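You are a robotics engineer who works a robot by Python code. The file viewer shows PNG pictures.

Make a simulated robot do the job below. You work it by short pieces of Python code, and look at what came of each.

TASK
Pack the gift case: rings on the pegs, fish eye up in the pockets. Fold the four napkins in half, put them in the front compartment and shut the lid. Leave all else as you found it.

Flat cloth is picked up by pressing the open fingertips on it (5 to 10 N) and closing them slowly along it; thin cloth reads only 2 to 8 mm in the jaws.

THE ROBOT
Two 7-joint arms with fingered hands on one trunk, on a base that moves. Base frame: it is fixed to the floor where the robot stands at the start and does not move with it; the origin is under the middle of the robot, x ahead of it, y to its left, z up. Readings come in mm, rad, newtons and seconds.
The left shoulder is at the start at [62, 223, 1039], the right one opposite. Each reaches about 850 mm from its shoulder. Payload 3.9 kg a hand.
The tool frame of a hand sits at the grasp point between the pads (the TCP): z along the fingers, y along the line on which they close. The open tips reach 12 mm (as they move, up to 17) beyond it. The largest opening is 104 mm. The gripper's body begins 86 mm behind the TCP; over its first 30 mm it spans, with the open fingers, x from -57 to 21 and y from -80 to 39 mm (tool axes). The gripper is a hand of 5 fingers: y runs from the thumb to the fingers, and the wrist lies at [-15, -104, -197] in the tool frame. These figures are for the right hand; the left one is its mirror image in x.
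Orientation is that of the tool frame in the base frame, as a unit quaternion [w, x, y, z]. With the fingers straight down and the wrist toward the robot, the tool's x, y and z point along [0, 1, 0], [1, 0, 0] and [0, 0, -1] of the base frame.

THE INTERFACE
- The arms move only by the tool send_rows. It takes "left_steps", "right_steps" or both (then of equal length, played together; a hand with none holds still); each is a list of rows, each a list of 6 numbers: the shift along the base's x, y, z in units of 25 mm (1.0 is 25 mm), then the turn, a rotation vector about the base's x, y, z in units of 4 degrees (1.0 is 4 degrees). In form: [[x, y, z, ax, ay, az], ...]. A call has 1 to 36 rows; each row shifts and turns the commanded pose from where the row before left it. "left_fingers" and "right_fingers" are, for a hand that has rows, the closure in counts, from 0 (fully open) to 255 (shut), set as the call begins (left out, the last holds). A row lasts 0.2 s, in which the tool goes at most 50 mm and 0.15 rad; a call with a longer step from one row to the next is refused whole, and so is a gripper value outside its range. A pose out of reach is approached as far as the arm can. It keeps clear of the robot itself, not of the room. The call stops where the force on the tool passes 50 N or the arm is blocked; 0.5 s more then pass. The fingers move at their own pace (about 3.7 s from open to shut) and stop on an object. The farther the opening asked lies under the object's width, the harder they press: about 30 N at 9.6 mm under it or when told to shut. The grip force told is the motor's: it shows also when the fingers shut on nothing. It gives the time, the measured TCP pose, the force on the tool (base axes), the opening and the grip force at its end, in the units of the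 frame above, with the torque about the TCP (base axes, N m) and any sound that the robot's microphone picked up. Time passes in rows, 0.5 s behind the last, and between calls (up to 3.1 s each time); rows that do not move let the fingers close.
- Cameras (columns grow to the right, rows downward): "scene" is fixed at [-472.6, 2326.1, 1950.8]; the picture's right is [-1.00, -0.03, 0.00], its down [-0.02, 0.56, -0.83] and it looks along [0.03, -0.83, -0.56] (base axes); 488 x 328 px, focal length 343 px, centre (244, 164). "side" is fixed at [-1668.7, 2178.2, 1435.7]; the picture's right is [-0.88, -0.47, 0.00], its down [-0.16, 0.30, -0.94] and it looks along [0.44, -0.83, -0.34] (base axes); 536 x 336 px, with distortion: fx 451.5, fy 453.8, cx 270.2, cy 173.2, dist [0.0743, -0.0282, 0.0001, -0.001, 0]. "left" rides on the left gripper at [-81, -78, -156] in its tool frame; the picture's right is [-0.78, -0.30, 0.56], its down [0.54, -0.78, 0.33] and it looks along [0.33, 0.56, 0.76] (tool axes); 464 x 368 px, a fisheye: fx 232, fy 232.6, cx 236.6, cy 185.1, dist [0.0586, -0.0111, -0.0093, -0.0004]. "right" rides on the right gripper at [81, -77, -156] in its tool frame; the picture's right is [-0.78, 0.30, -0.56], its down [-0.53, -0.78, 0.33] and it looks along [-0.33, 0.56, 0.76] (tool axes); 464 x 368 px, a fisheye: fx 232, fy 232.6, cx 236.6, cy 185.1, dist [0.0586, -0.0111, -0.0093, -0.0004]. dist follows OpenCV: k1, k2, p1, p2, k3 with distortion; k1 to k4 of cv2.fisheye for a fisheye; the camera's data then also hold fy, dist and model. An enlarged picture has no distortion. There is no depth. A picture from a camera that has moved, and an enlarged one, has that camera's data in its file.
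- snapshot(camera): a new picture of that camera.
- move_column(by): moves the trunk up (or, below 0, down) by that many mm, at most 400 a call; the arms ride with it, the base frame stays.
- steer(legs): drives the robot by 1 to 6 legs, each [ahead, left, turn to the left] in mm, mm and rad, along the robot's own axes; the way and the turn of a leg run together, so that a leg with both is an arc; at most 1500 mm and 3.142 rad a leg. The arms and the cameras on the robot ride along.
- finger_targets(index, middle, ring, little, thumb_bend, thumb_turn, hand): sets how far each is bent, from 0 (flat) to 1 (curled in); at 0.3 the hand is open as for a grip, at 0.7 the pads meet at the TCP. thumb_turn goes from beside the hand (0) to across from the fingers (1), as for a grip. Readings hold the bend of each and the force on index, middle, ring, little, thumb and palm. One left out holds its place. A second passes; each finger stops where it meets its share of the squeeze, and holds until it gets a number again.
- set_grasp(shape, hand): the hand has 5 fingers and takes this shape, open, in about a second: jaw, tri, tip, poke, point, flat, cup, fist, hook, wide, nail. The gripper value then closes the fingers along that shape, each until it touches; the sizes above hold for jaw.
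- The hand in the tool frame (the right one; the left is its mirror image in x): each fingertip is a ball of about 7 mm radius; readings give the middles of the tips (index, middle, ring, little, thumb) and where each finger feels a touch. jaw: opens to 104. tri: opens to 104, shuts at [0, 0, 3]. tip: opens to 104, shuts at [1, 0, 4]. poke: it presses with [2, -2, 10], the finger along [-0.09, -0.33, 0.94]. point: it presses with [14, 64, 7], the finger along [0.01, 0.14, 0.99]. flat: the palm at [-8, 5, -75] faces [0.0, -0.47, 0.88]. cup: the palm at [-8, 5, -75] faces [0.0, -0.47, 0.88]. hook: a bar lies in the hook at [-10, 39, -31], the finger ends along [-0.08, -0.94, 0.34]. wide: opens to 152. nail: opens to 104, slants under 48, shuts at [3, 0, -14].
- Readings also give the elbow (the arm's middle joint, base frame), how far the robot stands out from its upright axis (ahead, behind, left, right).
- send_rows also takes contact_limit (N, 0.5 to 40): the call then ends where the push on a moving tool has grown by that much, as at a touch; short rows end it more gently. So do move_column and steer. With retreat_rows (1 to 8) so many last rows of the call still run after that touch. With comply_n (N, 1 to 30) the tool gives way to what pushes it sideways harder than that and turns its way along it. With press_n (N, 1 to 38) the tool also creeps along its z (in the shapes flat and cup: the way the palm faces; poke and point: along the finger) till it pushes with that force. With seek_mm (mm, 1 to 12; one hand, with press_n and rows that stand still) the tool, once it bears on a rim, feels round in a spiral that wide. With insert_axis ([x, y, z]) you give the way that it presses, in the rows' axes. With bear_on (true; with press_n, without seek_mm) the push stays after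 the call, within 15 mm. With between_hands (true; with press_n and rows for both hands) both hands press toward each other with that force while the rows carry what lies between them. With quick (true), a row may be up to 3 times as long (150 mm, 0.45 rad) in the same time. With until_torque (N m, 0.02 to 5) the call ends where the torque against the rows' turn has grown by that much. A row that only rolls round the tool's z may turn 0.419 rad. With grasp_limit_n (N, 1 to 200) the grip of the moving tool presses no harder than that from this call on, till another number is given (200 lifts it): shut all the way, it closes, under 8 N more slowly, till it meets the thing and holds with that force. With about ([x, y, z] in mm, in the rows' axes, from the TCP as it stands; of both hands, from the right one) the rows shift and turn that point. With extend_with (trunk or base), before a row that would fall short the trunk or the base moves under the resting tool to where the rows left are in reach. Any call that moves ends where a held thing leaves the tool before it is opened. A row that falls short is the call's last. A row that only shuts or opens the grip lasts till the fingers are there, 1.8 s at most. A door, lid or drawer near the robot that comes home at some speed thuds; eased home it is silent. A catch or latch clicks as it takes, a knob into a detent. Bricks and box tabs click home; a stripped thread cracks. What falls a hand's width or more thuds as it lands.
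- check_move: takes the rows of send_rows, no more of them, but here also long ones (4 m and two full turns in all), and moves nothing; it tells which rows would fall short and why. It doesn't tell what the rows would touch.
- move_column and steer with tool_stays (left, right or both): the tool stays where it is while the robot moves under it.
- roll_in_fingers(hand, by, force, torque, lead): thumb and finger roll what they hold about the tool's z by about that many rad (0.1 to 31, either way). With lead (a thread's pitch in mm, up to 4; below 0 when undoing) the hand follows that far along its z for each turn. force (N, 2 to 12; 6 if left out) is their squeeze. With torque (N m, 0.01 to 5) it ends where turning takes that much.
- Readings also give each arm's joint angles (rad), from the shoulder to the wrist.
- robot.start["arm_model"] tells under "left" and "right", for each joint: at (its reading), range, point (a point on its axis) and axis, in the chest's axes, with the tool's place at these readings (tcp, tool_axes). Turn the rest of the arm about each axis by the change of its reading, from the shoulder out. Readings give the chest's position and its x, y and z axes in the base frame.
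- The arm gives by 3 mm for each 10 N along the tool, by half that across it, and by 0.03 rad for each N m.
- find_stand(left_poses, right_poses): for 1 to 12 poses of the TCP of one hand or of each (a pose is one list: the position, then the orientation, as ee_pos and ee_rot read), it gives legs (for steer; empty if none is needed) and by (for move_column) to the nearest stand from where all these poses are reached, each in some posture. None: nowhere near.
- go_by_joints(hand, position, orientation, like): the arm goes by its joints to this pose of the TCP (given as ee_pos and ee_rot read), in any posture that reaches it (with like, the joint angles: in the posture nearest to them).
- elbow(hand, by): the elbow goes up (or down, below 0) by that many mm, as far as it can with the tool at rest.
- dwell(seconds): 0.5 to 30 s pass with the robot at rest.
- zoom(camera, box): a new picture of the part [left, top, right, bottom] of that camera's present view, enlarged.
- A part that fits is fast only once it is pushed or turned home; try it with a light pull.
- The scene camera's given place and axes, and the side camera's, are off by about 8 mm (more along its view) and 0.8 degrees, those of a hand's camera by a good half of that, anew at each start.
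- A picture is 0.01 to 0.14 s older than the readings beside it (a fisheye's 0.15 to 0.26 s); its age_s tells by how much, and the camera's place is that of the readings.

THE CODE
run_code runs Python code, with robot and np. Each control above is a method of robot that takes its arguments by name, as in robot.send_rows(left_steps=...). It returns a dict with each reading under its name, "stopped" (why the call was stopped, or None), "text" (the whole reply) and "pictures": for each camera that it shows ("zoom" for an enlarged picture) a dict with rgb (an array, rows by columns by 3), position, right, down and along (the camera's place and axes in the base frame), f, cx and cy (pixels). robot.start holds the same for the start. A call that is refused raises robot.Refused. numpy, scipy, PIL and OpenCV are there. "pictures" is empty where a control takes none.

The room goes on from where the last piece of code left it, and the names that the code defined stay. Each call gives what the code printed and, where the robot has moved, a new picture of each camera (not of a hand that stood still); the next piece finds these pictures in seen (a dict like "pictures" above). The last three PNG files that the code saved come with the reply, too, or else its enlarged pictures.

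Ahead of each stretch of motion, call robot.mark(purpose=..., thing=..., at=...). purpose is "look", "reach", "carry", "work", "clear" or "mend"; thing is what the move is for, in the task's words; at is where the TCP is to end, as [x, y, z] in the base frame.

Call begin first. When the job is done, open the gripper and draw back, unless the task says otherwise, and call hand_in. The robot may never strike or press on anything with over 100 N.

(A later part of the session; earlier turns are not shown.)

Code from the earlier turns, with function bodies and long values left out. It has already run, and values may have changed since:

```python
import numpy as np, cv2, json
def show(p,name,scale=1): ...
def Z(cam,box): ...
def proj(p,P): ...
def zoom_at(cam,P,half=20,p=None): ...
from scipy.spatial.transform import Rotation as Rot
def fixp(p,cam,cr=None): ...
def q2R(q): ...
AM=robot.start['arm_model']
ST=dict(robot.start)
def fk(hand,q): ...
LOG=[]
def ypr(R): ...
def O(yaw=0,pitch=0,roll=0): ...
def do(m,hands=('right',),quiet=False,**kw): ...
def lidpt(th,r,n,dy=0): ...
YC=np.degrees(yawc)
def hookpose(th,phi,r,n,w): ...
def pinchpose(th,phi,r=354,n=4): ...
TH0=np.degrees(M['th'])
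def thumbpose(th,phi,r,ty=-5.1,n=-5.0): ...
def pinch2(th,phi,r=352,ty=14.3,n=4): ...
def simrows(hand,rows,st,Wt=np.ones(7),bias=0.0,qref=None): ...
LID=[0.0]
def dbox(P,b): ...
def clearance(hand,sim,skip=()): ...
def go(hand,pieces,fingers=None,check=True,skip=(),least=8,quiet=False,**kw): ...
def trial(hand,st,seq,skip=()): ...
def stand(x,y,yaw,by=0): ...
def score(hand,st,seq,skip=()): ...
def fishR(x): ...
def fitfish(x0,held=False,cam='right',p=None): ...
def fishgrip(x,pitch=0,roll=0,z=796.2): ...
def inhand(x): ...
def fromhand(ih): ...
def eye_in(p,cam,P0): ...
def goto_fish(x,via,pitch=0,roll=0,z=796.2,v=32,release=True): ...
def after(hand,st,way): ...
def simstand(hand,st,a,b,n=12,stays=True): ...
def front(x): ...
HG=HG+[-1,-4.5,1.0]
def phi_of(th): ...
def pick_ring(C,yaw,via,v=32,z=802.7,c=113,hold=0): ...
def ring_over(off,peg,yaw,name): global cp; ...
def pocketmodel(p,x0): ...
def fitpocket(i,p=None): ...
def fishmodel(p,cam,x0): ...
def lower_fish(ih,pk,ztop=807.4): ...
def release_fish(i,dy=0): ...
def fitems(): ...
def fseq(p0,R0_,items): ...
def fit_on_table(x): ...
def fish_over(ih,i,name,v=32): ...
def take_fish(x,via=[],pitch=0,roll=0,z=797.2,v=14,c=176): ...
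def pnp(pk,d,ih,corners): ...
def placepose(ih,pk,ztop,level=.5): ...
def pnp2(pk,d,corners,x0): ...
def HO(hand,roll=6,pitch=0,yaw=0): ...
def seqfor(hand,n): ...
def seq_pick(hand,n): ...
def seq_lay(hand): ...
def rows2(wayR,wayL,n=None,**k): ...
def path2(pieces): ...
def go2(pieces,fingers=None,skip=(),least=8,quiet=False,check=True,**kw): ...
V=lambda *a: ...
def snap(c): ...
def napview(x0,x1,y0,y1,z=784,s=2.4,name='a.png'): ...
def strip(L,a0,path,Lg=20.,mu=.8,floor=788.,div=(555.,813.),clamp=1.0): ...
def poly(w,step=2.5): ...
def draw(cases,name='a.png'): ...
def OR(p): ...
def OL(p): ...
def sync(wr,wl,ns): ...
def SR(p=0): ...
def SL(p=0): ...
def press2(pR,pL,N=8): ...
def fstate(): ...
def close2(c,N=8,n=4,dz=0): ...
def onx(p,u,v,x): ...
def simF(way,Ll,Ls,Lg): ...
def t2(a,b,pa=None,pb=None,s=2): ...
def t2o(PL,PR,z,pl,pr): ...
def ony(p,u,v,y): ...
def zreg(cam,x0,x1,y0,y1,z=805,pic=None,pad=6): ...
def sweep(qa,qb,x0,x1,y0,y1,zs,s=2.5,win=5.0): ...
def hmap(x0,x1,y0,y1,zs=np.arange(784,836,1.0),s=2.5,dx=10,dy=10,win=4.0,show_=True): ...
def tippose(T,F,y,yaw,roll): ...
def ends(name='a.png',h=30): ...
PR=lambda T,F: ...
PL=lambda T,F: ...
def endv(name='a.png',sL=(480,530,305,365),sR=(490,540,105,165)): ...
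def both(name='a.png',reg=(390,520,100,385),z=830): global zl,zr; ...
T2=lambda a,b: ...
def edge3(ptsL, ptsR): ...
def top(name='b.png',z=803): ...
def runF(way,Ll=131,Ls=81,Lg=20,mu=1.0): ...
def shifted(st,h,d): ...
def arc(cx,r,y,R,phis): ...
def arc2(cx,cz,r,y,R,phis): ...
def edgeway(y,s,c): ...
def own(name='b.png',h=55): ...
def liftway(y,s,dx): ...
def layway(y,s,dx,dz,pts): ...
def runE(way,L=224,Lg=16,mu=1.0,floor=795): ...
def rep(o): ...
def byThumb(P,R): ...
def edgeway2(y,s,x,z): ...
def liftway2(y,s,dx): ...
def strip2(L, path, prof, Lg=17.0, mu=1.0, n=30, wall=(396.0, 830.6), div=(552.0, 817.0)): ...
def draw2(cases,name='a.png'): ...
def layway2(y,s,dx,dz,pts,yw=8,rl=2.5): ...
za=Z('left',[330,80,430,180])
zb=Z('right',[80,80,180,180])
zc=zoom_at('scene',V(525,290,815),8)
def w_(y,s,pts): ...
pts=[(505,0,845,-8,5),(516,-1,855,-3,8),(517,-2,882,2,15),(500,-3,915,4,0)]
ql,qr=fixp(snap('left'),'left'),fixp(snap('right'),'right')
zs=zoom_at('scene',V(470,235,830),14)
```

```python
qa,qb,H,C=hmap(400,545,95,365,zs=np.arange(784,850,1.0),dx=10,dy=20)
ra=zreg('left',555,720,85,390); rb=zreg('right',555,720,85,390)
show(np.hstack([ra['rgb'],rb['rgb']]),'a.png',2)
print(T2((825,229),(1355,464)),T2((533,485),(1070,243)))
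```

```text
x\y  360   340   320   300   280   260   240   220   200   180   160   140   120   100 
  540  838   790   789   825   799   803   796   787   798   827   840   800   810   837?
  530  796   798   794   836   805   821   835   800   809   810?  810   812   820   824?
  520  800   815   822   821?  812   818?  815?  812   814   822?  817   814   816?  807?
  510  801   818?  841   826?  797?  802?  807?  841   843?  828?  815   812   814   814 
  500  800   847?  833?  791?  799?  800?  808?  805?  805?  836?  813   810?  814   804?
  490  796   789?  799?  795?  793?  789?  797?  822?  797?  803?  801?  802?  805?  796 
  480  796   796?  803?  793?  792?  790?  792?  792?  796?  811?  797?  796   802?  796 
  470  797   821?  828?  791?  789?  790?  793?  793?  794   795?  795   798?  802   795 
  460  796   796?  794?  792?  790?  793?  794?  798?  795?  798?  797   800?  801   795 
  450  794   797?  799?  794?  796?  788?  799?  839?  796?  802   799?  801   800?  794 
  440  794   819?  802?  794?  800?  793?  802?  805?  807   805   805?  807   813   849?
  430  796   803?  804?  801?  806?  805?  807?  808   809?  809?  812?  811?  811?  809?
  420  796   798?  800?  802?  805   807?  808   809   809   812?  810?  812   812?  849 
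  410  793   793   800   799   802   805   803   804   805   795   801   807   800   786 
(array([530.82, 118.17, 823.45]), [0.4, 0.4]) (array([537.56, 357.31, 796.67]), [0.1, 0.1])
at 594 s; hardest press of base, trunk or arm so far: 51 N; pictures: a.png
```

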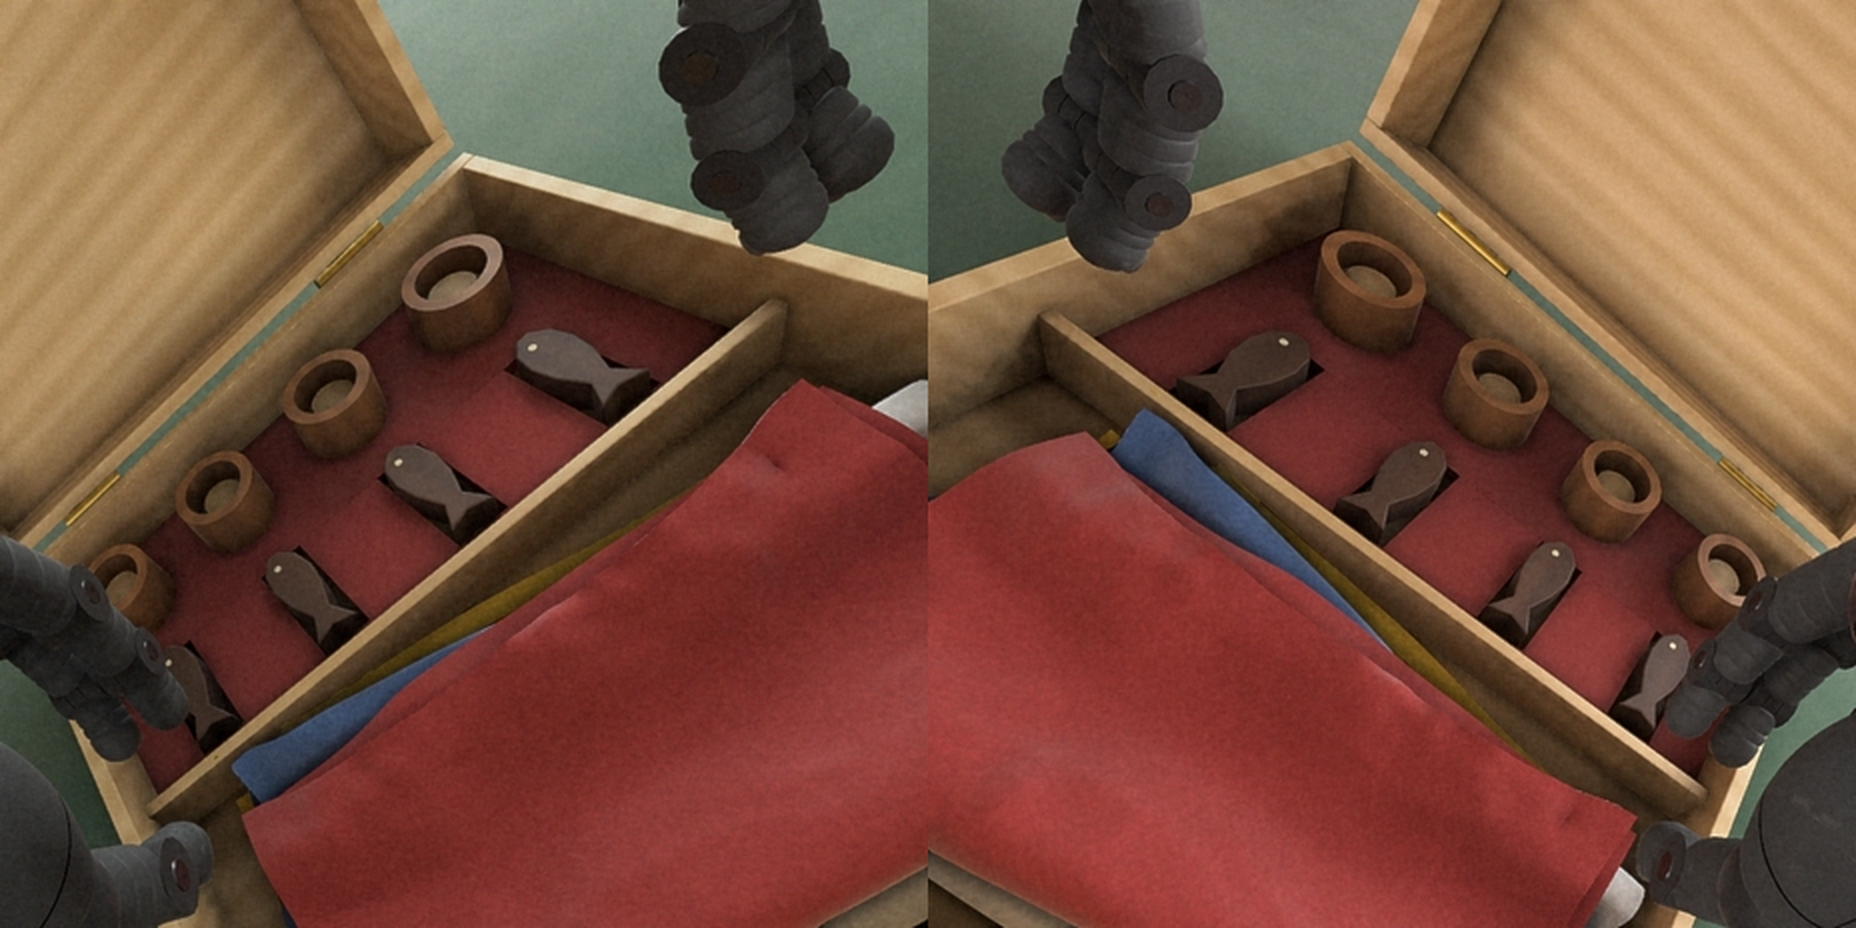

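```python
for i,(m,kw,r) in enumerate(LOG):
    if 40<r['t']<125:
        print(i,m,{k:(v if not k.endswith('steps') else len(v)) for k,v in kw.items()},r['t'],r['robot x, y, heading'],'R',r['right_ee_pos'],ypr(q2R(r['right_ee_rot'])),'op',r['right_opening'],'F',r['right_force'],'el',r['right_elbow'],np.round(r['right_joint angles'],2).tolist(),'L',r['left_ee_pos'],'chest',r['chest position'],r.get('stopped'),r.get('sound',''))
print(ST['chest position'],HG,TH0,YC,LID)
```

```text
13 move_column {'by': 220} 41.5 [41.9, 452.4, 0.0] R [666.5, 211.5, 1091.1] [68.32  0.13 -0.09] op 48.8 F [-0.1, -0.1, 0.3] el [347.0, 101.0, 1211.0] [1.32, 0.43, -0.66, 0.74, 1.36, -1.56, -1.03] L [432.0, 715.9, 1366.1] chest [12.3, 450.4, 1271.4] None 
14 send_rows {'right_steps': 15} 45.8 [41.8, 452.4, 0.0] R [848.0, 247.9, 1163.6] [ 1.46 41.62  0.48] op 49.0 F [-0.3, -0.1, -0.6] el [352.0, 166.0, 1159.0] [1.16, 0.22, -0.51, 0.87, 0.2, -0.57, 0.38] L [431.8, 716.1, 1367.1] chest [12.3, 450.8, 1271.4] None 
15 send_rows {'right_steps': 14, 'contact_limit': 12} 50.1 [41.8, 452.4, 0.0] R [840.8, 249.4, 1137.7] [ 1.48 37.28  0.19] op 49.0 F [2.9, -0.3, 2.3] el [350.0, 164.0, 1156.0] [1.15, 0.22, -0.55, 0.87, 0.23, -0.63, 0.39] L [432.0, 716.2, 1367.0] chest [12.7, 450.9, 1271.5] None 
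16 send_rows {'right_steps': 10} 52.6 [41.8, 452.4, 0.0] R [720.3, 245.1, 1175.7] [ 1.67 14.87 -0.3 ] op 49.0 F [0.5, 0.0, -0.3] el [343.0, 123.0, 1166.0] [1.17, 0.35, -0.52, 1.32, 0.46, -1.4, 0.36] L [432.0, 715.9, 1367.2] chest [12.3, 450.6, 1271.5] None 
17 send_rows {'right_steps': 10, 'right_fingers': 255, 'grasp_limit_n': 8} 55.2 [41.8, 452.4, 0.0] R [722.1, 244.5, 1185.8] [ 1.81 16.84 -0.02] op 21.8 F [0.6, 0.1, -0.1] el [342.0, 121.0, 1166.0] [1.17, 0.36, -0.51, 1.34, 0.45, -1.38, 0.36] L [431.9, 716.0, 1367.1] chest [12.2, 450.7, 1271.5] None 
18 send_rows {'right_steps': 18} 60.1 [41.8, 452.4, 0.0] R [550.2, 239.8, 1135.4] [ 1.97 43.22 -0.34] op 14.0 F [-1.8, -0.4, -0.3] el [172.0, 35.0, 1035.0] [0.41, 0.65, -0.39, 2.29, 0.01, -1.15, 0.72] L [430.3, 715.5, 1367.7] chest [10.3, 450.3, 1271.3] None 
19 send_rows {'right_steps': 19} 64.9 [41.8, 452.4, 0.0] R [369.5, 235.1, 844.8] [ 0.78 75.93  1.24] op 12.5 F [-2.4, -1.9, -1.2] el [8.0, 48.0, 1000.0] [-0.2, 0.62, -0.91, 1.48, -2.1, -1.34, 2.52] L [429.1, 715.1, 1368.1] chest [9.1, 450.0, 1271.3] None 
20 send_rows {'right_steps': 10, 'contact_limit': 4} 67.3 [41.9, 452.4, 0.0] R [368.0, 235.2, 823.0] [ 1.7  76.85  0.2 ] op 13.0 F [-1.6, -2.3, -1.1] el [15.0, 62.0, 990.0] [-0.17, 0.57, -0.93, 1.36, -2.13, -1.4, 2.58] L [429.3, 715.2, 1368.0] chest [9.3, 450.0, 1271.3] stopped in row 9 (right hand): the force on the tool changed by as much as was asked; the commanded pose now lies on the row's line, as far along as the tool got 
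21 send_rows {'right_steps': 19, 'right_fingers': 175} 72.3 [41.8, 452.4, 0.0] R [691.1, 280.2, 984.2] [20.2  -0.35 -0.1 ] op 31.0 F [0.0, 0.0, 0.0] el [329.0, 92.0, 1163.0] [1.17, 0.48, -1.08, 1.12, 0.99, -1.04, 0.21] L [431.8, 715.9, 1367.2] chest [12.0, 450.6, 1271.9] None 
22 move_column {'by': -280, 'tool_stays': 'right'} 76.9 [41.8, 452.4, 0.0] R [690.3, 280.4, 985.3] [20.2  -0.35 -0.1 ] op 31.0 F [0.1, -0.1, -0.2] el [421.0, 75.0, 991.0] [1.9, 0.52, -0.88, 1.37, 1.17, -1.68, 0.35] L [431.3, 715.6, 1087.7] chest [95.1, 450.4, 978.9] None 
23 steer {'legs': [[31.917108875389804, -14.490868316329838, 0.5429311764608359]], 'tool_stays': 'right'} 81.9 [74.0, 443.5, 0.535] R [690.4, 275.6, 983.9] [19.79 -0.48  0.08] op 31.0 F [0.1, -0.2, -0.1] el [473.0, 43.0, 977.0] [1.65, 1.47, -0.59, 1.9, 1.44, -1.78, 0.52] L [275.5, 871.5, 1087.8] chest [120.8, 470.6, 980.1] None 
24 send_rows {'right_steps': 12, 'right_fingers': 100} 84.7 [73.8, 443.7, 0.535] R [823.9, 299.4, 909.7] [19.7 -0.   0. ] op 63.2 F [0.0, -0.2, 0.2] el [521.0, 92.0, 956.0] [1.61, 1.26, -0.79, 1.52, 1.22, -1.5, 0.33] L [275.4, 870.9, 1088.5] chest [121.1, 470.3, 980.6] stopped in row 8 (right hand): the arm was blocked (forearm on something outside); the commanded pose is now the measured one 
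25 move_column {'by': 85, 'tool_stays': 'right'} 86.8 [73.9, 443.5, 0.535] R [823.8, 299.1, 909.5] [19.7  -0.09 -0.07] op 63.2 F [0.0, -0.3, 0.0] el [491.0, 79.0, 1034.0] [1.33, 1.23, -0.93, 1.44, 1.19, -1.22, 0.36] L [275.9, 871.7, 1172.2] chest [85.9, 449.6, 1074.3] None 
26 steer {'legs': [[12.318742244911132, 18.860407390098963, -0.012280342729700688]], 'tool_stays': 'right'} 88.4 [78.6, 469.4, 0.525] R [822.8, 299.0, 909.9] [19.54 -0.07  0.09] op 63.2 F [-0.2, -0.1, -0.1] el [482.0, 90.0, 1036.0] [1.32, 1.25, -0.92, 1.44, 1.22, -1.21, 0.31] L [281.8, 891.7, 1172.4] chest [86.4, 472.3, 1074.4] None 
27 send_rows {'right_steps': 9, 'right_fingers': 100} 91.1 [78.6, 469.5, 0.525] R [841.2, 311.2, 802.4] [19.95 -0.23  0.12] op 63.2 F [-0.1, -0.2, 0.0] el [488.0, 106.0, 1001.0] [1.14, 1.17, -0.96, 1.32, 1.16, -0.96, 0.31] L [281.8, 891.5, 1172.5] chest [86.4, 472.2, 1074.4] None 
28 send_rows {'right_steps': 5, 'right_fingers': 185, 'grasp_limit_n': 10} 93.2 [78.6, 469.5, 0.525] R [840.9, 312.1, 803.3] [19.95 -0.07  0.09] op 36.0 F [0.0, -0.1, 0.0] el [488.0, 106.0, 1001.0] [1.14, 1.17, -0.96, 1.32, 1.16, -0.97, 0.31] L [281.8, 891.5, 1172.5] chest [86.4, 472.2, 1074.4] None 
29 send_rows {'right_steps': 20} 98.5 [78.6, 469.5, 0.525] R [636.5, 15.0, 803.4] [ 0.    0.08 -0.24] op 36.2 F [0.0, -0.2, 0.0] el [256.0, -23.0, 1125.0] [1.32, 2.11, -1.63, 1.78, 1.49, -0.51, 0.31] L [280.2, 890.2, 1173.3] chest [85.2, 471.1, 1073.9] None 
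30 send_rows {'right_steps': 18, 'right_fingers': 100} 103.7 [78.6, 469.5, 0.525] R [878.9, 170.6, 802.2] [10.14  0.01  0.16] op 63.5 F [0.1, -0.1, 0.3] el [478.9, 90.0, 1016.0] [1.18, 1.24, -1.0, 0.99, 1.36, -0.89, 0.06] L [281.8, 891.1, 1172.8] chest [86.6, 471.8, 1074.0] None 
31 send_rows {'right_steps': 5, 'right_fingers': 185} 106.6 [78.6, 469.5, 0.525] R [877.6, 170.1, 802.8] [9.98 0.01 0.16] op 36.5 F [0.1, 0.1, 0.2] el [478.0, 89.0, 1017.0] [1.18, 1.25, -1.0, 1.0, 1.36, -0.88, 0.07] L [281.8, 891.1, 1172.7] chest [86.6, 471.8, 1074.0] None 
32 send_rows {'right_steps': 20} 111.7 [78.6, 469.5, 0.525] R [554.8, 24.4, 803.0] [-3.    0.08 -0.08] op 35.8 F [-0.1, -0.4, 0.1] el [170.0, -21.0, 1109.0] [1.51, 2.35, -1.76, 2.04, 1.27, -0.59, 0.44] L [280.1, 890.5, 1173.2] chest [84.7, 471.1, 1073.9] None 
33 send_rows {'right_steps': 15, 'right_fingers': 130} 116.8 [78.6, 469.5, 0.525] R [835.1, 100.0, 930.3] [42.97 -0.26  0.01] op 51.0 F [0.2, -0.3, 0.1] el [479.0, 84.0, 1067.0] [1.6, 1.29, -1.03, 0.66, 1.71, -1.39, -0.89] L [281.6, 891.1, 1172.7] chest [86.2, 471.4, 1074.9] None 
34 steer {'legs': [[-35.26748853710465, -37.97942192906707, 0.34943342382584286]]} 118.4 [73.6, 411.5, 0.869] R [912.0, 332.2, 930.9] [63.04 -0.36  0.03] op 51.0 F [0.2, -0.3, 0.1] el [583.0, 194.0, 1068.0] [1.6, 1.29, -1.03, 0.66, 1.7, -1.4, -0.89] L [120.7, 885.9, 1172.2] chest [81.5, 424.3, 1074.8] None 
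35 send_rows {'right_steps': 10, 'right_fingers': 165} 120.8 [73.6, 411.3, 0.869] R [945.7, 341.7, 795.2] [ 59.93  -0.13 -11.92] op 38.5 F [-0.6, -0.3, 0.1] el [578.0, 190.0, 1023.0] [1.18, 1.28, -1.04, 0.76, 1.82, -0.89, -0.94] L [121.0, 884.8, 1172.8] chest [81.4, 423.5, 1074.9] None 
36 send_rows {'right_steps': 4, 'right_fingers': 240, 'grasp_limit_n': 8} 122.5 [73.5, 411.3, 0.869] R [945.7, 341.9, 795.6] [ 59.93  -0.13 -11.92] op 19.0 F [-0.5, -0.3, 0.3] el [578.0, 190.0, 1023.0] [1.18, 1.28, -1.04, 0.76, 1.81, -0.89, -0.94] L [121.1, 884.8, 1172.7] chest [81.5, 423.6, 1074.9] None 
[-99.5, 382.1, 1043.6] [726.15 240.86 831.59] 115.17152910928289 1.686568761492267 [np.float64(115.17152910928289)]
at 594 s; hardest press of base, trunk or arm so far: 51 N; pictures: none, as the robot has not moved
```

```python
def ride(hand,st,a,b,n=10):
    # column / base motion with the tool riding (straight up, and along with the base)
    st=dict(st); sims=[]; p0=np.array(st[hand+'_ee_pos'],float); c0=stand(*a)[0]
    for s_ in np.linspace(0,1,n)[1:]:
        c=np.array(a)*(1-s_)+np.array(b)*s_; ch=stand(*c); st['chest position']=ch[0]; st['chest axes']=ch[1].T
        st[hand+'_ee_pos']=p0+[c[0]-a[0],c[1]-a[1],ch[0][2]-c0[2]]
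        sim=simrows(hand,[[0]*6],st); st[hand+'_joint angles']=sim[-1][0]; sims+=sim
    q,pts,p,R=sims[-1]; print('  ride',b,'p',p.round(),'err',round(np.linalg.norm(ch[1]@fk(hand,q)[0]+ch[0]-p)),q.round(2).tolist(),pts[3].round(),clearance(hand,sims)[:2]); return st
print(np.array(ST['chest axes']).round(3), stand(-123,382,0,-2))
A=(-123,382,0,-2); B1=(-123,382,0,220); B2=(42,450,0,220)
pre=hookpose(TH0,40,382,-70,49); print(pre[0])
P1=pre[0]-[165,68,227]
st=trial('right',ST,[('pre',[(P1,pre[1])])])
st=ride('right',st,A,B1); st=ride('right',st,B1,B2)
st=trial('right',st,[('h1',[hookpose(TH0,42,380,-15,49)]),('h2',[hookpose(TH0,42,375,18,49)]),('h3',[hookpose(TH0,42,350.5,18,49)]),('h4',[hookpose(111,37,350.5,16,49)]),
  ('pull',[hookpose(t,np.interp(t,[92,111],[15,37]),351,np.interp(t,[92,111],[13,16]),49) for t in(107,102,97,92)]),('pinch',[pinchpose(88.6,17,352.5)]),
  ('thumb',[thumbpose(t,np.interp(t,[60,87.5],[43,16]),346) for t in (87.5,80,73,66,60)]),
  ('down',[pinch2(t,np.interp(t,[0,20,45,61],[76,75,62,43])) for t in (52,45,37,28,20,12,4)]),('end',[pinch2(0,76)])],skip=('lid',))
print('left')
sl=trial('left',ST,[('rest',[(V(440,450,985),O(-8,10,0),60),(V(290,660,1000),O(-10,35,0))])])
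sl=ride('left',sl,A,B1); sl=ride('left',sl,B1,B2)
```

```text
[[ 0.98  0.   -0.19]
 [-0.    1.    0.  ]
 [ 0.19 -0.    0.98]] (array([ -98.97,  382.  , 1043.8 ]), array([[ 0.98,  0.  ,  0.19],
       [ 0.  ,  1.  ,  0.  ],
       [-0.19,  0.  ,  0.98]]))
[ 798.54  242.99 1189.9 ]
  pre     err  0 [1.48, 0.67, -1.11, 1.5, 0.33, -0.87, 0.99] [200. -31. 972.] [(96, 'fore', 'post', 0), (117, 'elbow', 'post', 7)]
  ride (-123, 382, 0, 220) p [ 634.  175. 1190.] err 0 [1.37, 0.56, -1.19, 1.22, 0.36, -0.71, 0.96] [ 171.    1. 1221.] [(116, 'fore', 'post', 0), (121, 'elbow', 'post', 0)]
  ride (42, 450, 0, 220) p [ 799.  243. 1190.] err 0 [1.37, 0.56, -1.19, 1.22, 0.36, -0.71, 0.96] [ 336.   69. 1221.] [(97, 'elbow', 'post', 7), (109, 'upper', 'post', 7)]
  h1      err  0 [1.37, 0.4, -1.2, 0.88, 0.31, -0.49, 0.95] [ 357.  116. 1216.] [(102, 'elbow', 'post', 0), (114, 'upper', 'post', 0)]
  h2      err  0 [1.4, 0.26, -1.23, 0.56, 0.38, -0.32, 0.88] [ 371.  160. 1224.] [(147, 'elbow', 'post', 0), (159, 'upper', 'post', 0)]
  h3      err  0 [1.33, 0.3, -1.18, 0.67, 0.23, -0.35, 0.98] [ 364.  146. 1204.] [(172, 'elbow', 'post', 2), (184, 'upper', 'post', 2)]
  h4      err  0 [1.37, 0.41, -1.24, 0.89, 0.43, -0.53, 0.89] [ 356.  113. 1216.] [(140, 'elbow', 'post', 2), (152, 'upper', 'post', 2)]
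  pull    err  0 [1.52, 0.62, -1.26, 1.33, 0.89, -1.12, 0.72] [ 330.   51. 1263.] [(84, 'elbow', 'post', 6), (96, 'upper', 'post', 6)]
  pinch   err  0 [1.52, 0.63, -1.25, 1.35, 0.87, -1.11, 0.73] [ 328.   48. 1265.] [(81, 'elbow', 'post', 1), (93, 'upper', 'post', 1)]
  thumb   err  0 [1.1, 1.09, -1.29, 2.3, -0.04, -1.16, 1.45] [ 205.  -56. 1201.] [(59, 'elbow', 'post', 2), (71, 'upper', 'post', 2)]
  down    err  0 [0.27, 0.75, -1.67, 1.5, -1.67, -1.74, 2.38] [ 118.   18. 1026.] [(84, 'palm', 'case', 13), (89, 'palm', 'table', 13)]
  end     err  0 [0.25, 0.69, -1.66, 1.37, -1.67, -1.76, 2.45] [ 117.   34. 1013.] [(74, 'palm', 'table', 2), (75, 'palm', 'case', 2)]
left
  rest    err 65 [1.51, 1.81, -1.0, 2.49, 0.88, -0.79, 1.08] [-118.  926. 1064.] [(147, 'palm', 'case', 0), (187, 'elbow', 'table', 0)]
  ride (-123, 382, 0, 220) p [ 290.  660. 1227.] err 0 [1.38, 1.6, -1.12, 2.49, 0.79, -0.86, 1.06] [-102.  932. 1279.] [(307, 'palm', 'table', 0), (332, 'wrist', 'table', 0)]
  ride (42, 450, 0, 220) p [ 455.  728. 1227.] err 0 [1.38, 1.6, -1.12, 2.49, 0.79, -0.86, 1.06] [  63. 1000. 1279.] [(484, 'wrist', 'table', 8), (491, 'palm', 'table', 8)]
at 594 s; hardest press of base, trunk or arm so far: 51 N; pictures: none, as the robot has not moved
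```

```python
print(np.round(AM['right']['range'],2).tolist())
sl=trial('left',ST,[('rest',[(V(480,450,975),O(-8,10,0),60),(V(390,650,1000),O(-5,30,0))])])
sl=ride('left',sl,A,B1); sl=ride('left',sl,B1,B2)
for i in (12,13,14,16,18,19):
    r=LOG[i][2]; print(i,LOG[i][0],np.round(r['right_joint angles'],2).tolist(), np.round(r['left_joint angles'],2).tolist(),ypr(q2R(r['left_ee_rot'])))
# how well does the simulation predict the earlier real swing?
st=dict(LOG[17][2])
for i in (18,19):
    sim=simrows('right',LOG[i][1]['right_steps'],st); print(i,'sim',sim[-1][0].round(2),'real',np.round(LOG[i][2]['right_joint angles'],2), clearance('right',sim,('lid',))[:2]); st=dict(LOG[i][2])
for i in (14,15,16,17,18,19,20,21):
    r0=LOG[i-1][2]; p=np.array(r0['right_ee_pos'],float); R=q2R(r0['right_ee_rot']); out=[]
    for row in LOG[i][1]['right_steps']:
        p=p+np.array(row[:3])*25; R=Rot.from_rotvec(np.radians(np.array(row[3:])*4)).as_matrix()@R; out.append((round(p[0]),round(p[2]),round(ypr(R)[1])))
    print(i,out)
```

```text
[[-1.15, 2.97], [-0.4, 2.57], [-2.57, 2.57], [0.03, 2.51], [-2.86, 2.86], [-2.01, 2.01], [-3.0, 3.0]]
  rest    err  0 [1.56, 1.33, -1.03, 2.33, 0.83, -1.14, 1.01] [  36.  918. 1030.] [(147, 'palm', 'case', 0), (187, 'elbow', 'table', 0)]
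  ride (-123, 382, 0, 220) p [ 390.  650. 1227.] err 0 [1.44, 1.22, -1.15, 2.16, 0.78, -1.07, 0.98] [  17.  906. 1263.] [(299, 'palm', 'table', 0), (305, 'wrist', 'table', 0)]
  ride (42, 450, 0, 220) p [ 555.  718. 1227.] err 0 [1.44, 1.22, -1.15, 2.16, 0.78, -1.07, 0.98] [ 182.  974. 1263.] [(435, 'elbow', 'table', 8), (447, 'upper', 'table', 8)]
12 send_rows [1.69, 0.75, -1.35, 1.14, 1.92, -1.28, -0.85] [0.2, 2.23, 0.72, 1.97, 2.05, -1.37, 0.77] [-0.   -0.24 -0.08]
13 move_column [1.32, 0.43, -0.66, 0.74, 1.36, -1.56, -1.03] [-0.05, 2.34, 0.61, 1.88, 2.07, -1.19, 0.7] [ 0.   -0.   -0.16]
14 send_rows [1.16, 0.22, -0.51, 0.87, 0.2, -0.57, 0.38] [-0.05, 2.35, 0.61, 1.87, 2.07, -1.2, 0.69] [-0.   -0.08 -0.08]
16 send_rows [1.17, 0.35, -0.52, 1.32, 0.46, -1.4, 0.36] [-0.05, 2.35, 0.61, 1.87, 2.07, -1.2, 0.69] [-0.16 -0.08 -0.08]
18 send_rows [0.41, 0.65, -0.39, 2.29, 0.01, -1.15, 0.72] [-0.05, 2.35, 0.61, 1.87, 2.07, -1.2, 0.69] [-0.16  0.   -0.16]
19 send_rows [-0.2, 0.62, -0.91, 1.48, -2.1, -1.34, 2.52] [-0.05, 2.35, 0.61, 1.87, 2.07, -1.2, 0.69] [-0.16  0.   -0.16]
18 sim [ 0.4   0.64 -0.39  2.29  0.01 -1.15  0.73] real [ 0.41  0.65 -0.39  2.29  0.01 -1.15  0.72] [(122, 'elbow', 'post', 7), (134, 'upper', 'post', 7)]
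19 sim [-0.4  -0.35  0.48  1.49 -0.68  1.12  0.5 ] real [-0.2   0.62 -0.91  1.48 -2.1  -1.34  2.52] [(82, 'palm', 'case', 18), (87, 'palm', 'table', 18)]
14 [(670, 1093, 1), (679, 1100, 4), (691, 1109, 7), (703, 1118, 11), (716, 1127, 15), (728, 1136, 18), (740, 1145, 22), (753, 1155, 26), (765, 1164, 30), (777, 1171, 34), (786, 1176, 37), (800, 1180, 40), (828, 1174, 41), (844, 1166, 42), (849, 1163, 42)]
15 [(850, 1162, 42), (855, 1159, 42), (862, 1154, 42), (869, 1149, 42), (873, 1142, 42), (872, 1134, 42), (868, 1126, 42), (861, 1125, 41), (854, 1129, 40), (846, 1133, 38), (842, 1136, 37), (840, 1136, 37), (840, 1136, 37), (840, 1136, 37)]
16 [(837, 1139, 37), (827, 1144, 35), (813, 1149, 32), (799, 1155, 29), (784, 1160, 27), (770, 1165, 24), (755, 1169, 21), (741, 1173, 18), (726, 1176, 16), (721, 1177, 15)]
17 [(720, 1177, 15), (721, 1179, 15), (721, 1180, 16), (721, 1182, 16), (721, 1183, 16), (721, 1184, 17), (722, 1186, 17), (722, 1186, 17), (722, 1186, 17), (722, 1186, 17)]
18 [(719, 1184, 17), (710, 1180, 16), (698, 1179, 17), (685, 1177, 19), (672, 1176, 21), (659, 1174, 23), (647, 1171, 25), (634, 1168, 27), (622, 1164, 29), (610, 1160, 31), (598, 1156, 34), (586, 1151, 36), (574, 1146, 38), (562, 1140, 40), (554, 1136, 42), (551, 1134, 43), (551, 1134, 43), (551, 1134, 43)]
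19 [(546, 1132, 44), (532, 1123, 47), (515, 1110, 51), (500, 1097, 55), (485, 1084, 59), (470, 1069, 62), (456, 1053, 64), (442, 1036, 66), (430, 1018, 68), (418, 1000, 70), (408, 981, 71), (399, 961, 73), (391, 941, 75), (384, 920, 75), (379, 899, 75), (375, 878, 76), (372, 860, 76), (371, 850, 76), (370, 846, 76)]
20 [(369, 843, 76), (369, 839, 76), (369, 835, 76), (369, 832, 76), (369, 828, 76), (369, 824, 76), (369, 821, 76), (369, 820, 76), (369, 820, 76), (369, 820, 76)]
21 [(366, 822, 77), (365, 822, 77), (359, 823, 77), (343, 828, 77), (342, 857, 75), (344, 891, 72), (355, 924, 70), (378, 947, 63), (407, 967, 58), (436, 986, 52), (468, 999, 46), (497, 1004, 40), (526, 1004, 33), (559, 1000, 27), (592, 996, 20), (625, 992, 13), (657, 989, 7), (682, 986, 2), (690, 985, 0)]
at 594 s; hardest press of base, trunk or arm so far: 51 N; pictures: none, as the robot has not moved
```

```python
robot.mark(purpose='reach',thing='lid',at=[799,243,1190])
try:
    go2([([(V(540,150,945),O(5,18,1),40),(P1,pre[1])],[(V(480,450,975),O(-8,10,0),60),(V(410,640,1000),O(-5,28,0))],dict(v=36,ease=(2,2.5)))],fingers=(135,0),least=20)
    do('move_column',hands=('right','left'),by=222)
    print('chest',ST['chest position'])
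except Exception as e: print('ERR',e)
```

```text
clear: [(96, 'fore', 'post', 0), (117, 'elbow', 'post', 11), (129, 'upper', 'post', 11)] elbow-> [200. -32. 972.]
  clear: [(147, 'palm', 'case', 0), (188, 'elbow', 'table', 0), (188, 'wrist', 'case', 0)] elbow-> [  65.  907. 1027.]
  cam gap 87 rows 12
t=597.2 stop=None base=[-126.4, 389.5, -0.002]
  right p=[633.6, 175.4, 962.9] ypr=[ 1.44 39.95  0.08] F=[-0.7, 0.2, -0.2] open=48.0 grip=0.0 ff=[0.0, 0.0, 0.1, 0.1, 0.0, 0.0] elbow=[197.1, -30.0, 973.0] q=[1.49, 0.67, -1.11, 1.5, 0.33, -0.87, 0.99]
  left p=[410.2, 639.3, 1000.3] ypr=[-4.77 28.2  -0.31] F=[0.4, 0.7, 0.1] open=97.8 grip=0.1 ff=[0.1, 0.0, 0.0, 0.0, 0.1, 0.0] elbow=[66.0, 908.0, 1026.0] q=[1.6, 1.22, -1.05, 2.25, 0.85, -1.2, 0.99]
  extra {"left joints allow a turn about the tool's z of": [3.84, -1.92], "right joints allow a turn about the tool's z of": [2.269, -0.524], 'hardest press of base, trunk or arm so far': '51 N', 'stops so far': 2}
t=600.6 stop=None base=[-126.4, 389.5, -0.002]
  right p=[633.8, 175.7, 1185.1] ypr=[ 1.54 40.13  0.04] F=[-0.8, 0.2, -0.1] open=48.0 grip=0.1 ff=[0.0, 0.1, 0.0, 0.0, 0.1, 0.0] elbow=[168.0, 54.0, 1145.0] q=[1.1, 0.37, -0.6, 1.21, 0.24, -0.79, 0.5]
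  left p=[410.5, 640.0, 1220.8] ypr=[-4.77 28.36 -0.3 ] F=[0.4, 0.5, 0.3] open=97.8 grip=0.1 ff=[0.0, 0.0, 0.1, 0.0, 0.1, 0.0] elbow=[59.0, 873.0, 1192.0] q=[1.07, 0.98, -0.67, 2.08, 0.73, -1.28, 0.76]
  extra {'hardest press of base, trunk or arm so far': '51 N', 'stops so far': 2}
chest [-153.6, 384.6, 1270.5]
at 601 s; hardest press of base, trunk or arm so far: 51 N; pictures: scene, right, left, side
```

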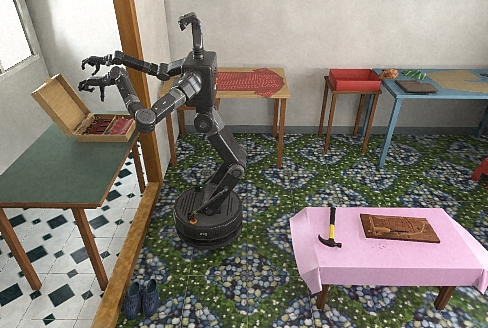

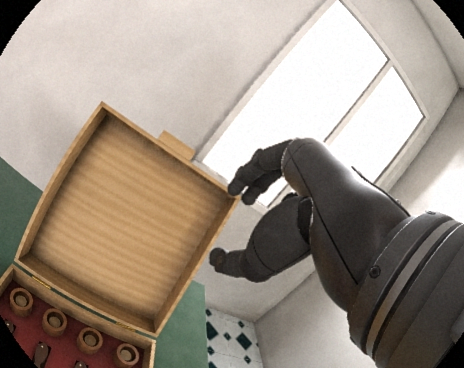

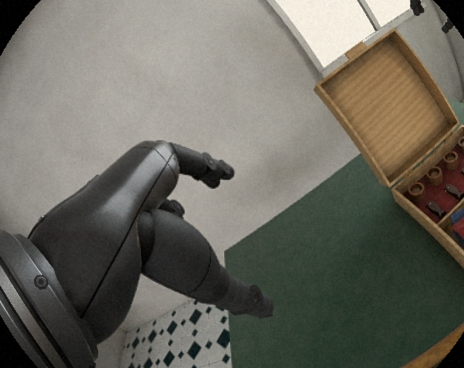

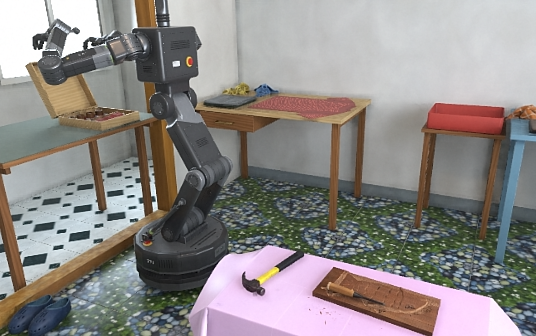

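```python
qr0=fixp(snap('right'),'right')
c_=np.array(ST['chest position'])
do('steer',hands=('right',),legs=[[float(12.3-c_[0]),float(450.4-c_[1]),0.002]])
print('chest',ST['chest position'])
def overlay(cam,pts,half,name):
    C_=np.mean(pts,0); p=fixp(snap(cam),cam); u,v=proj(p,C_); z=fixp(Z(cam,[int(max(0,u-half)),int(max(0,v-half)),int(max(0,u-half))+2*half,int(max(0,v-half))+2*half]),cam)
    im=cv2.resize(z['rgb'],None,fx=2,fy=2,interpolation=cv2.INTER_CUBIC)
    for P in pts:
        u,v=proj(z,P); cv2.circle(im,(int(2*u),int(2*v)),6,(0,255,0),1)
    return im
tab=[lidpt(TH0,r,n,dy) for r in(340,360) for n in(0,8) for dy in(-34,34)]
show(np.hstack([overlay('right',tab,50,''),overlay('left',tab,25,'')]),'a.png')
```

```text
t=604.9 stop=None base=[36.8, 450.4, 0.003]
  right p=[797.9, 244.4, 1186.3] ypr=[ 1.74 40.13 -0.03] F=[-0.4, 0.2, 0.3] open=48.0 grip=0.0 ff=[0.0, 0.0, 0.1, 0.1, 0.0, 0.0] elbow=[332.0, 121.0, 1145.0] q=[1.1, 0.37, -0.6, 1.22, 0.24, -0.8, 0.5]
  extra {'hardest press of base, trunk or arm so far': '51 N', 'stops so far': 2}
chest [10.5, 451.5, 1270.6]
at 605 s; hardest press of base, trunk or arm so far: 51 N; pictures: scene, right, left, side, a.png
```

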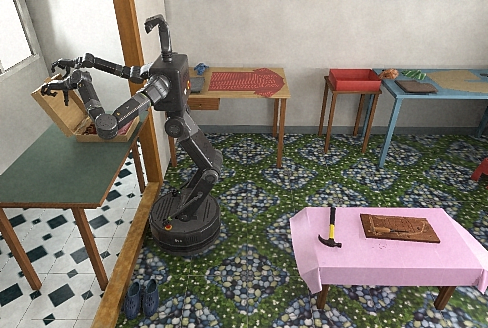

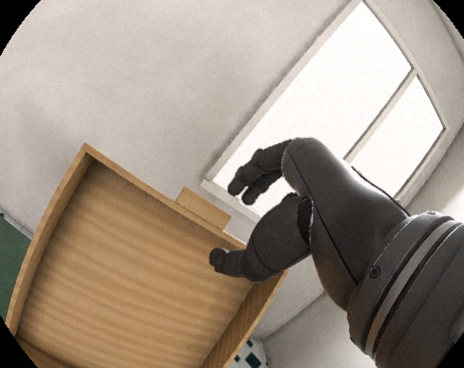

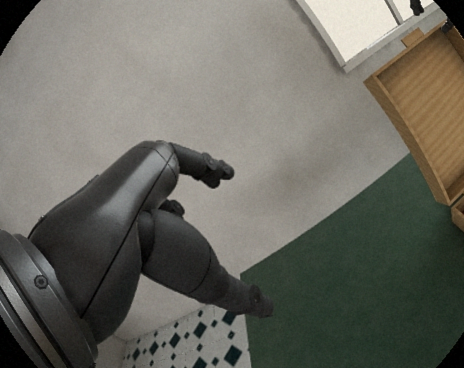

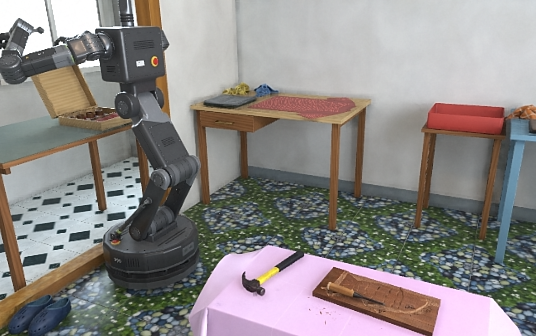

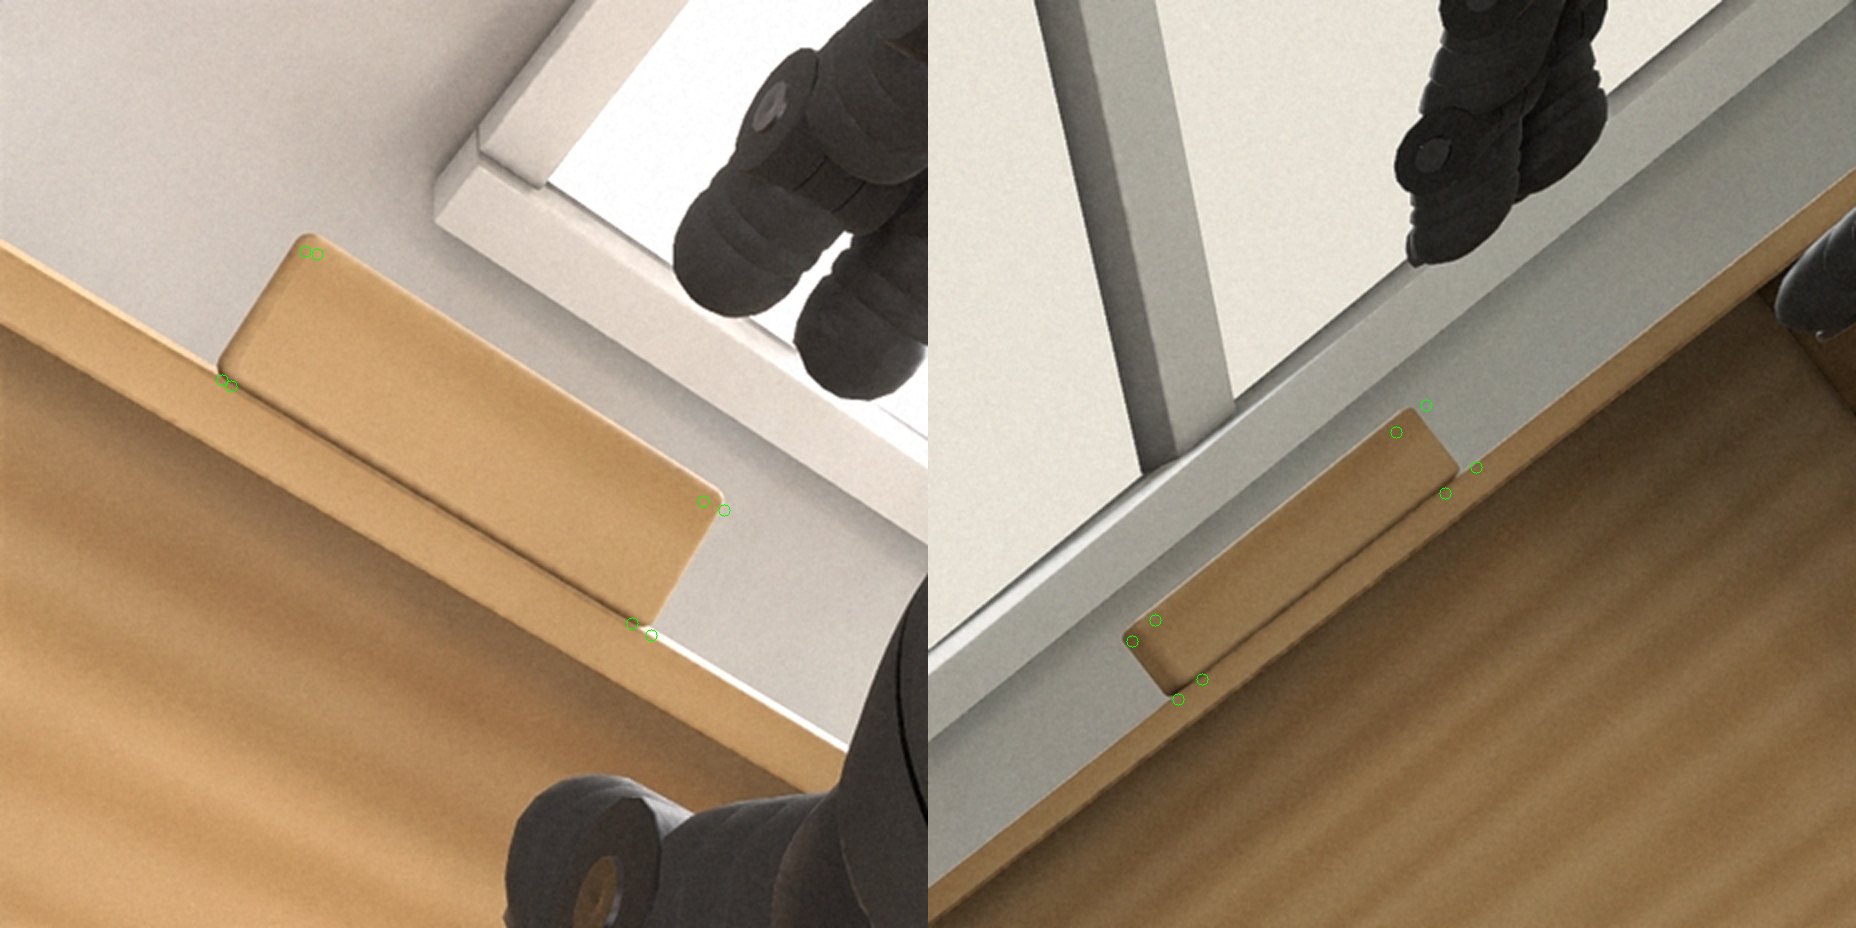

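```python
robot.mark(purpose='reach',thing='lid',at=[870,249,1128])
try:
    hp=lambda *a: hookpose(*a,48)
    go('right',[([hp(TH0,42,380,-15)+(15,),hp(TH0,42,375,18)+(8,),hp(TH0,42,351,18)+(3,),hp(111,37,351,16)],dict(v=12,w=0.08,ease=(2,1.5)))],skip=('lid',),contact_limit=12)
except Exception as e: print('ERR',e)
print(ST['right_finger forces'])
tab=[lidpt(111,r,n,dy) for r in(340,360) for n in(0,8) for dy in(-34,34)]
show(np.hstack([overlay('right',tab,60,''),overlay('left',tab,30,'')]),'a.png')
```

```text
clear: [(153, 'elbow', 'post', 0), (165, 'upper', 'post', 0), (175, 'fore', 'post', 0)] elbow-> [ 352.  153. 1163.]
t=611.3 stop=None base=[36.7, 450.3, 0.003]
  right p=[840.7, 243.9, 1139.3] ypr=[ 1.12 37.1   0.48] F=[2.6, -0.1, 2.7] open=49.2 grip=0.0 ff=[4.1, 0.0, 0.0, 0.0, 0.0, 0.0] elbow=[349.0, 155.0, 1163.0] q=[1.18, 0.26, -0.61, 0.87, 0.28, -0.62, 0.42]
  extra {'right_touch': [[10.0, 31.9, -10.1], None, None, None, None], "right joints allow a turn about the tool's z of": [1.047, -0.349], 'hardest press of base, trunk or arm so far': '51 N', 'stops so far': 2}
[4.1, 0.0, 0.0, 0.0, 0.0, 0.0]
at 612 s; hardest press of base, trunk or arm so far: 51 N; pictures: scene, right, side, a.png
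```

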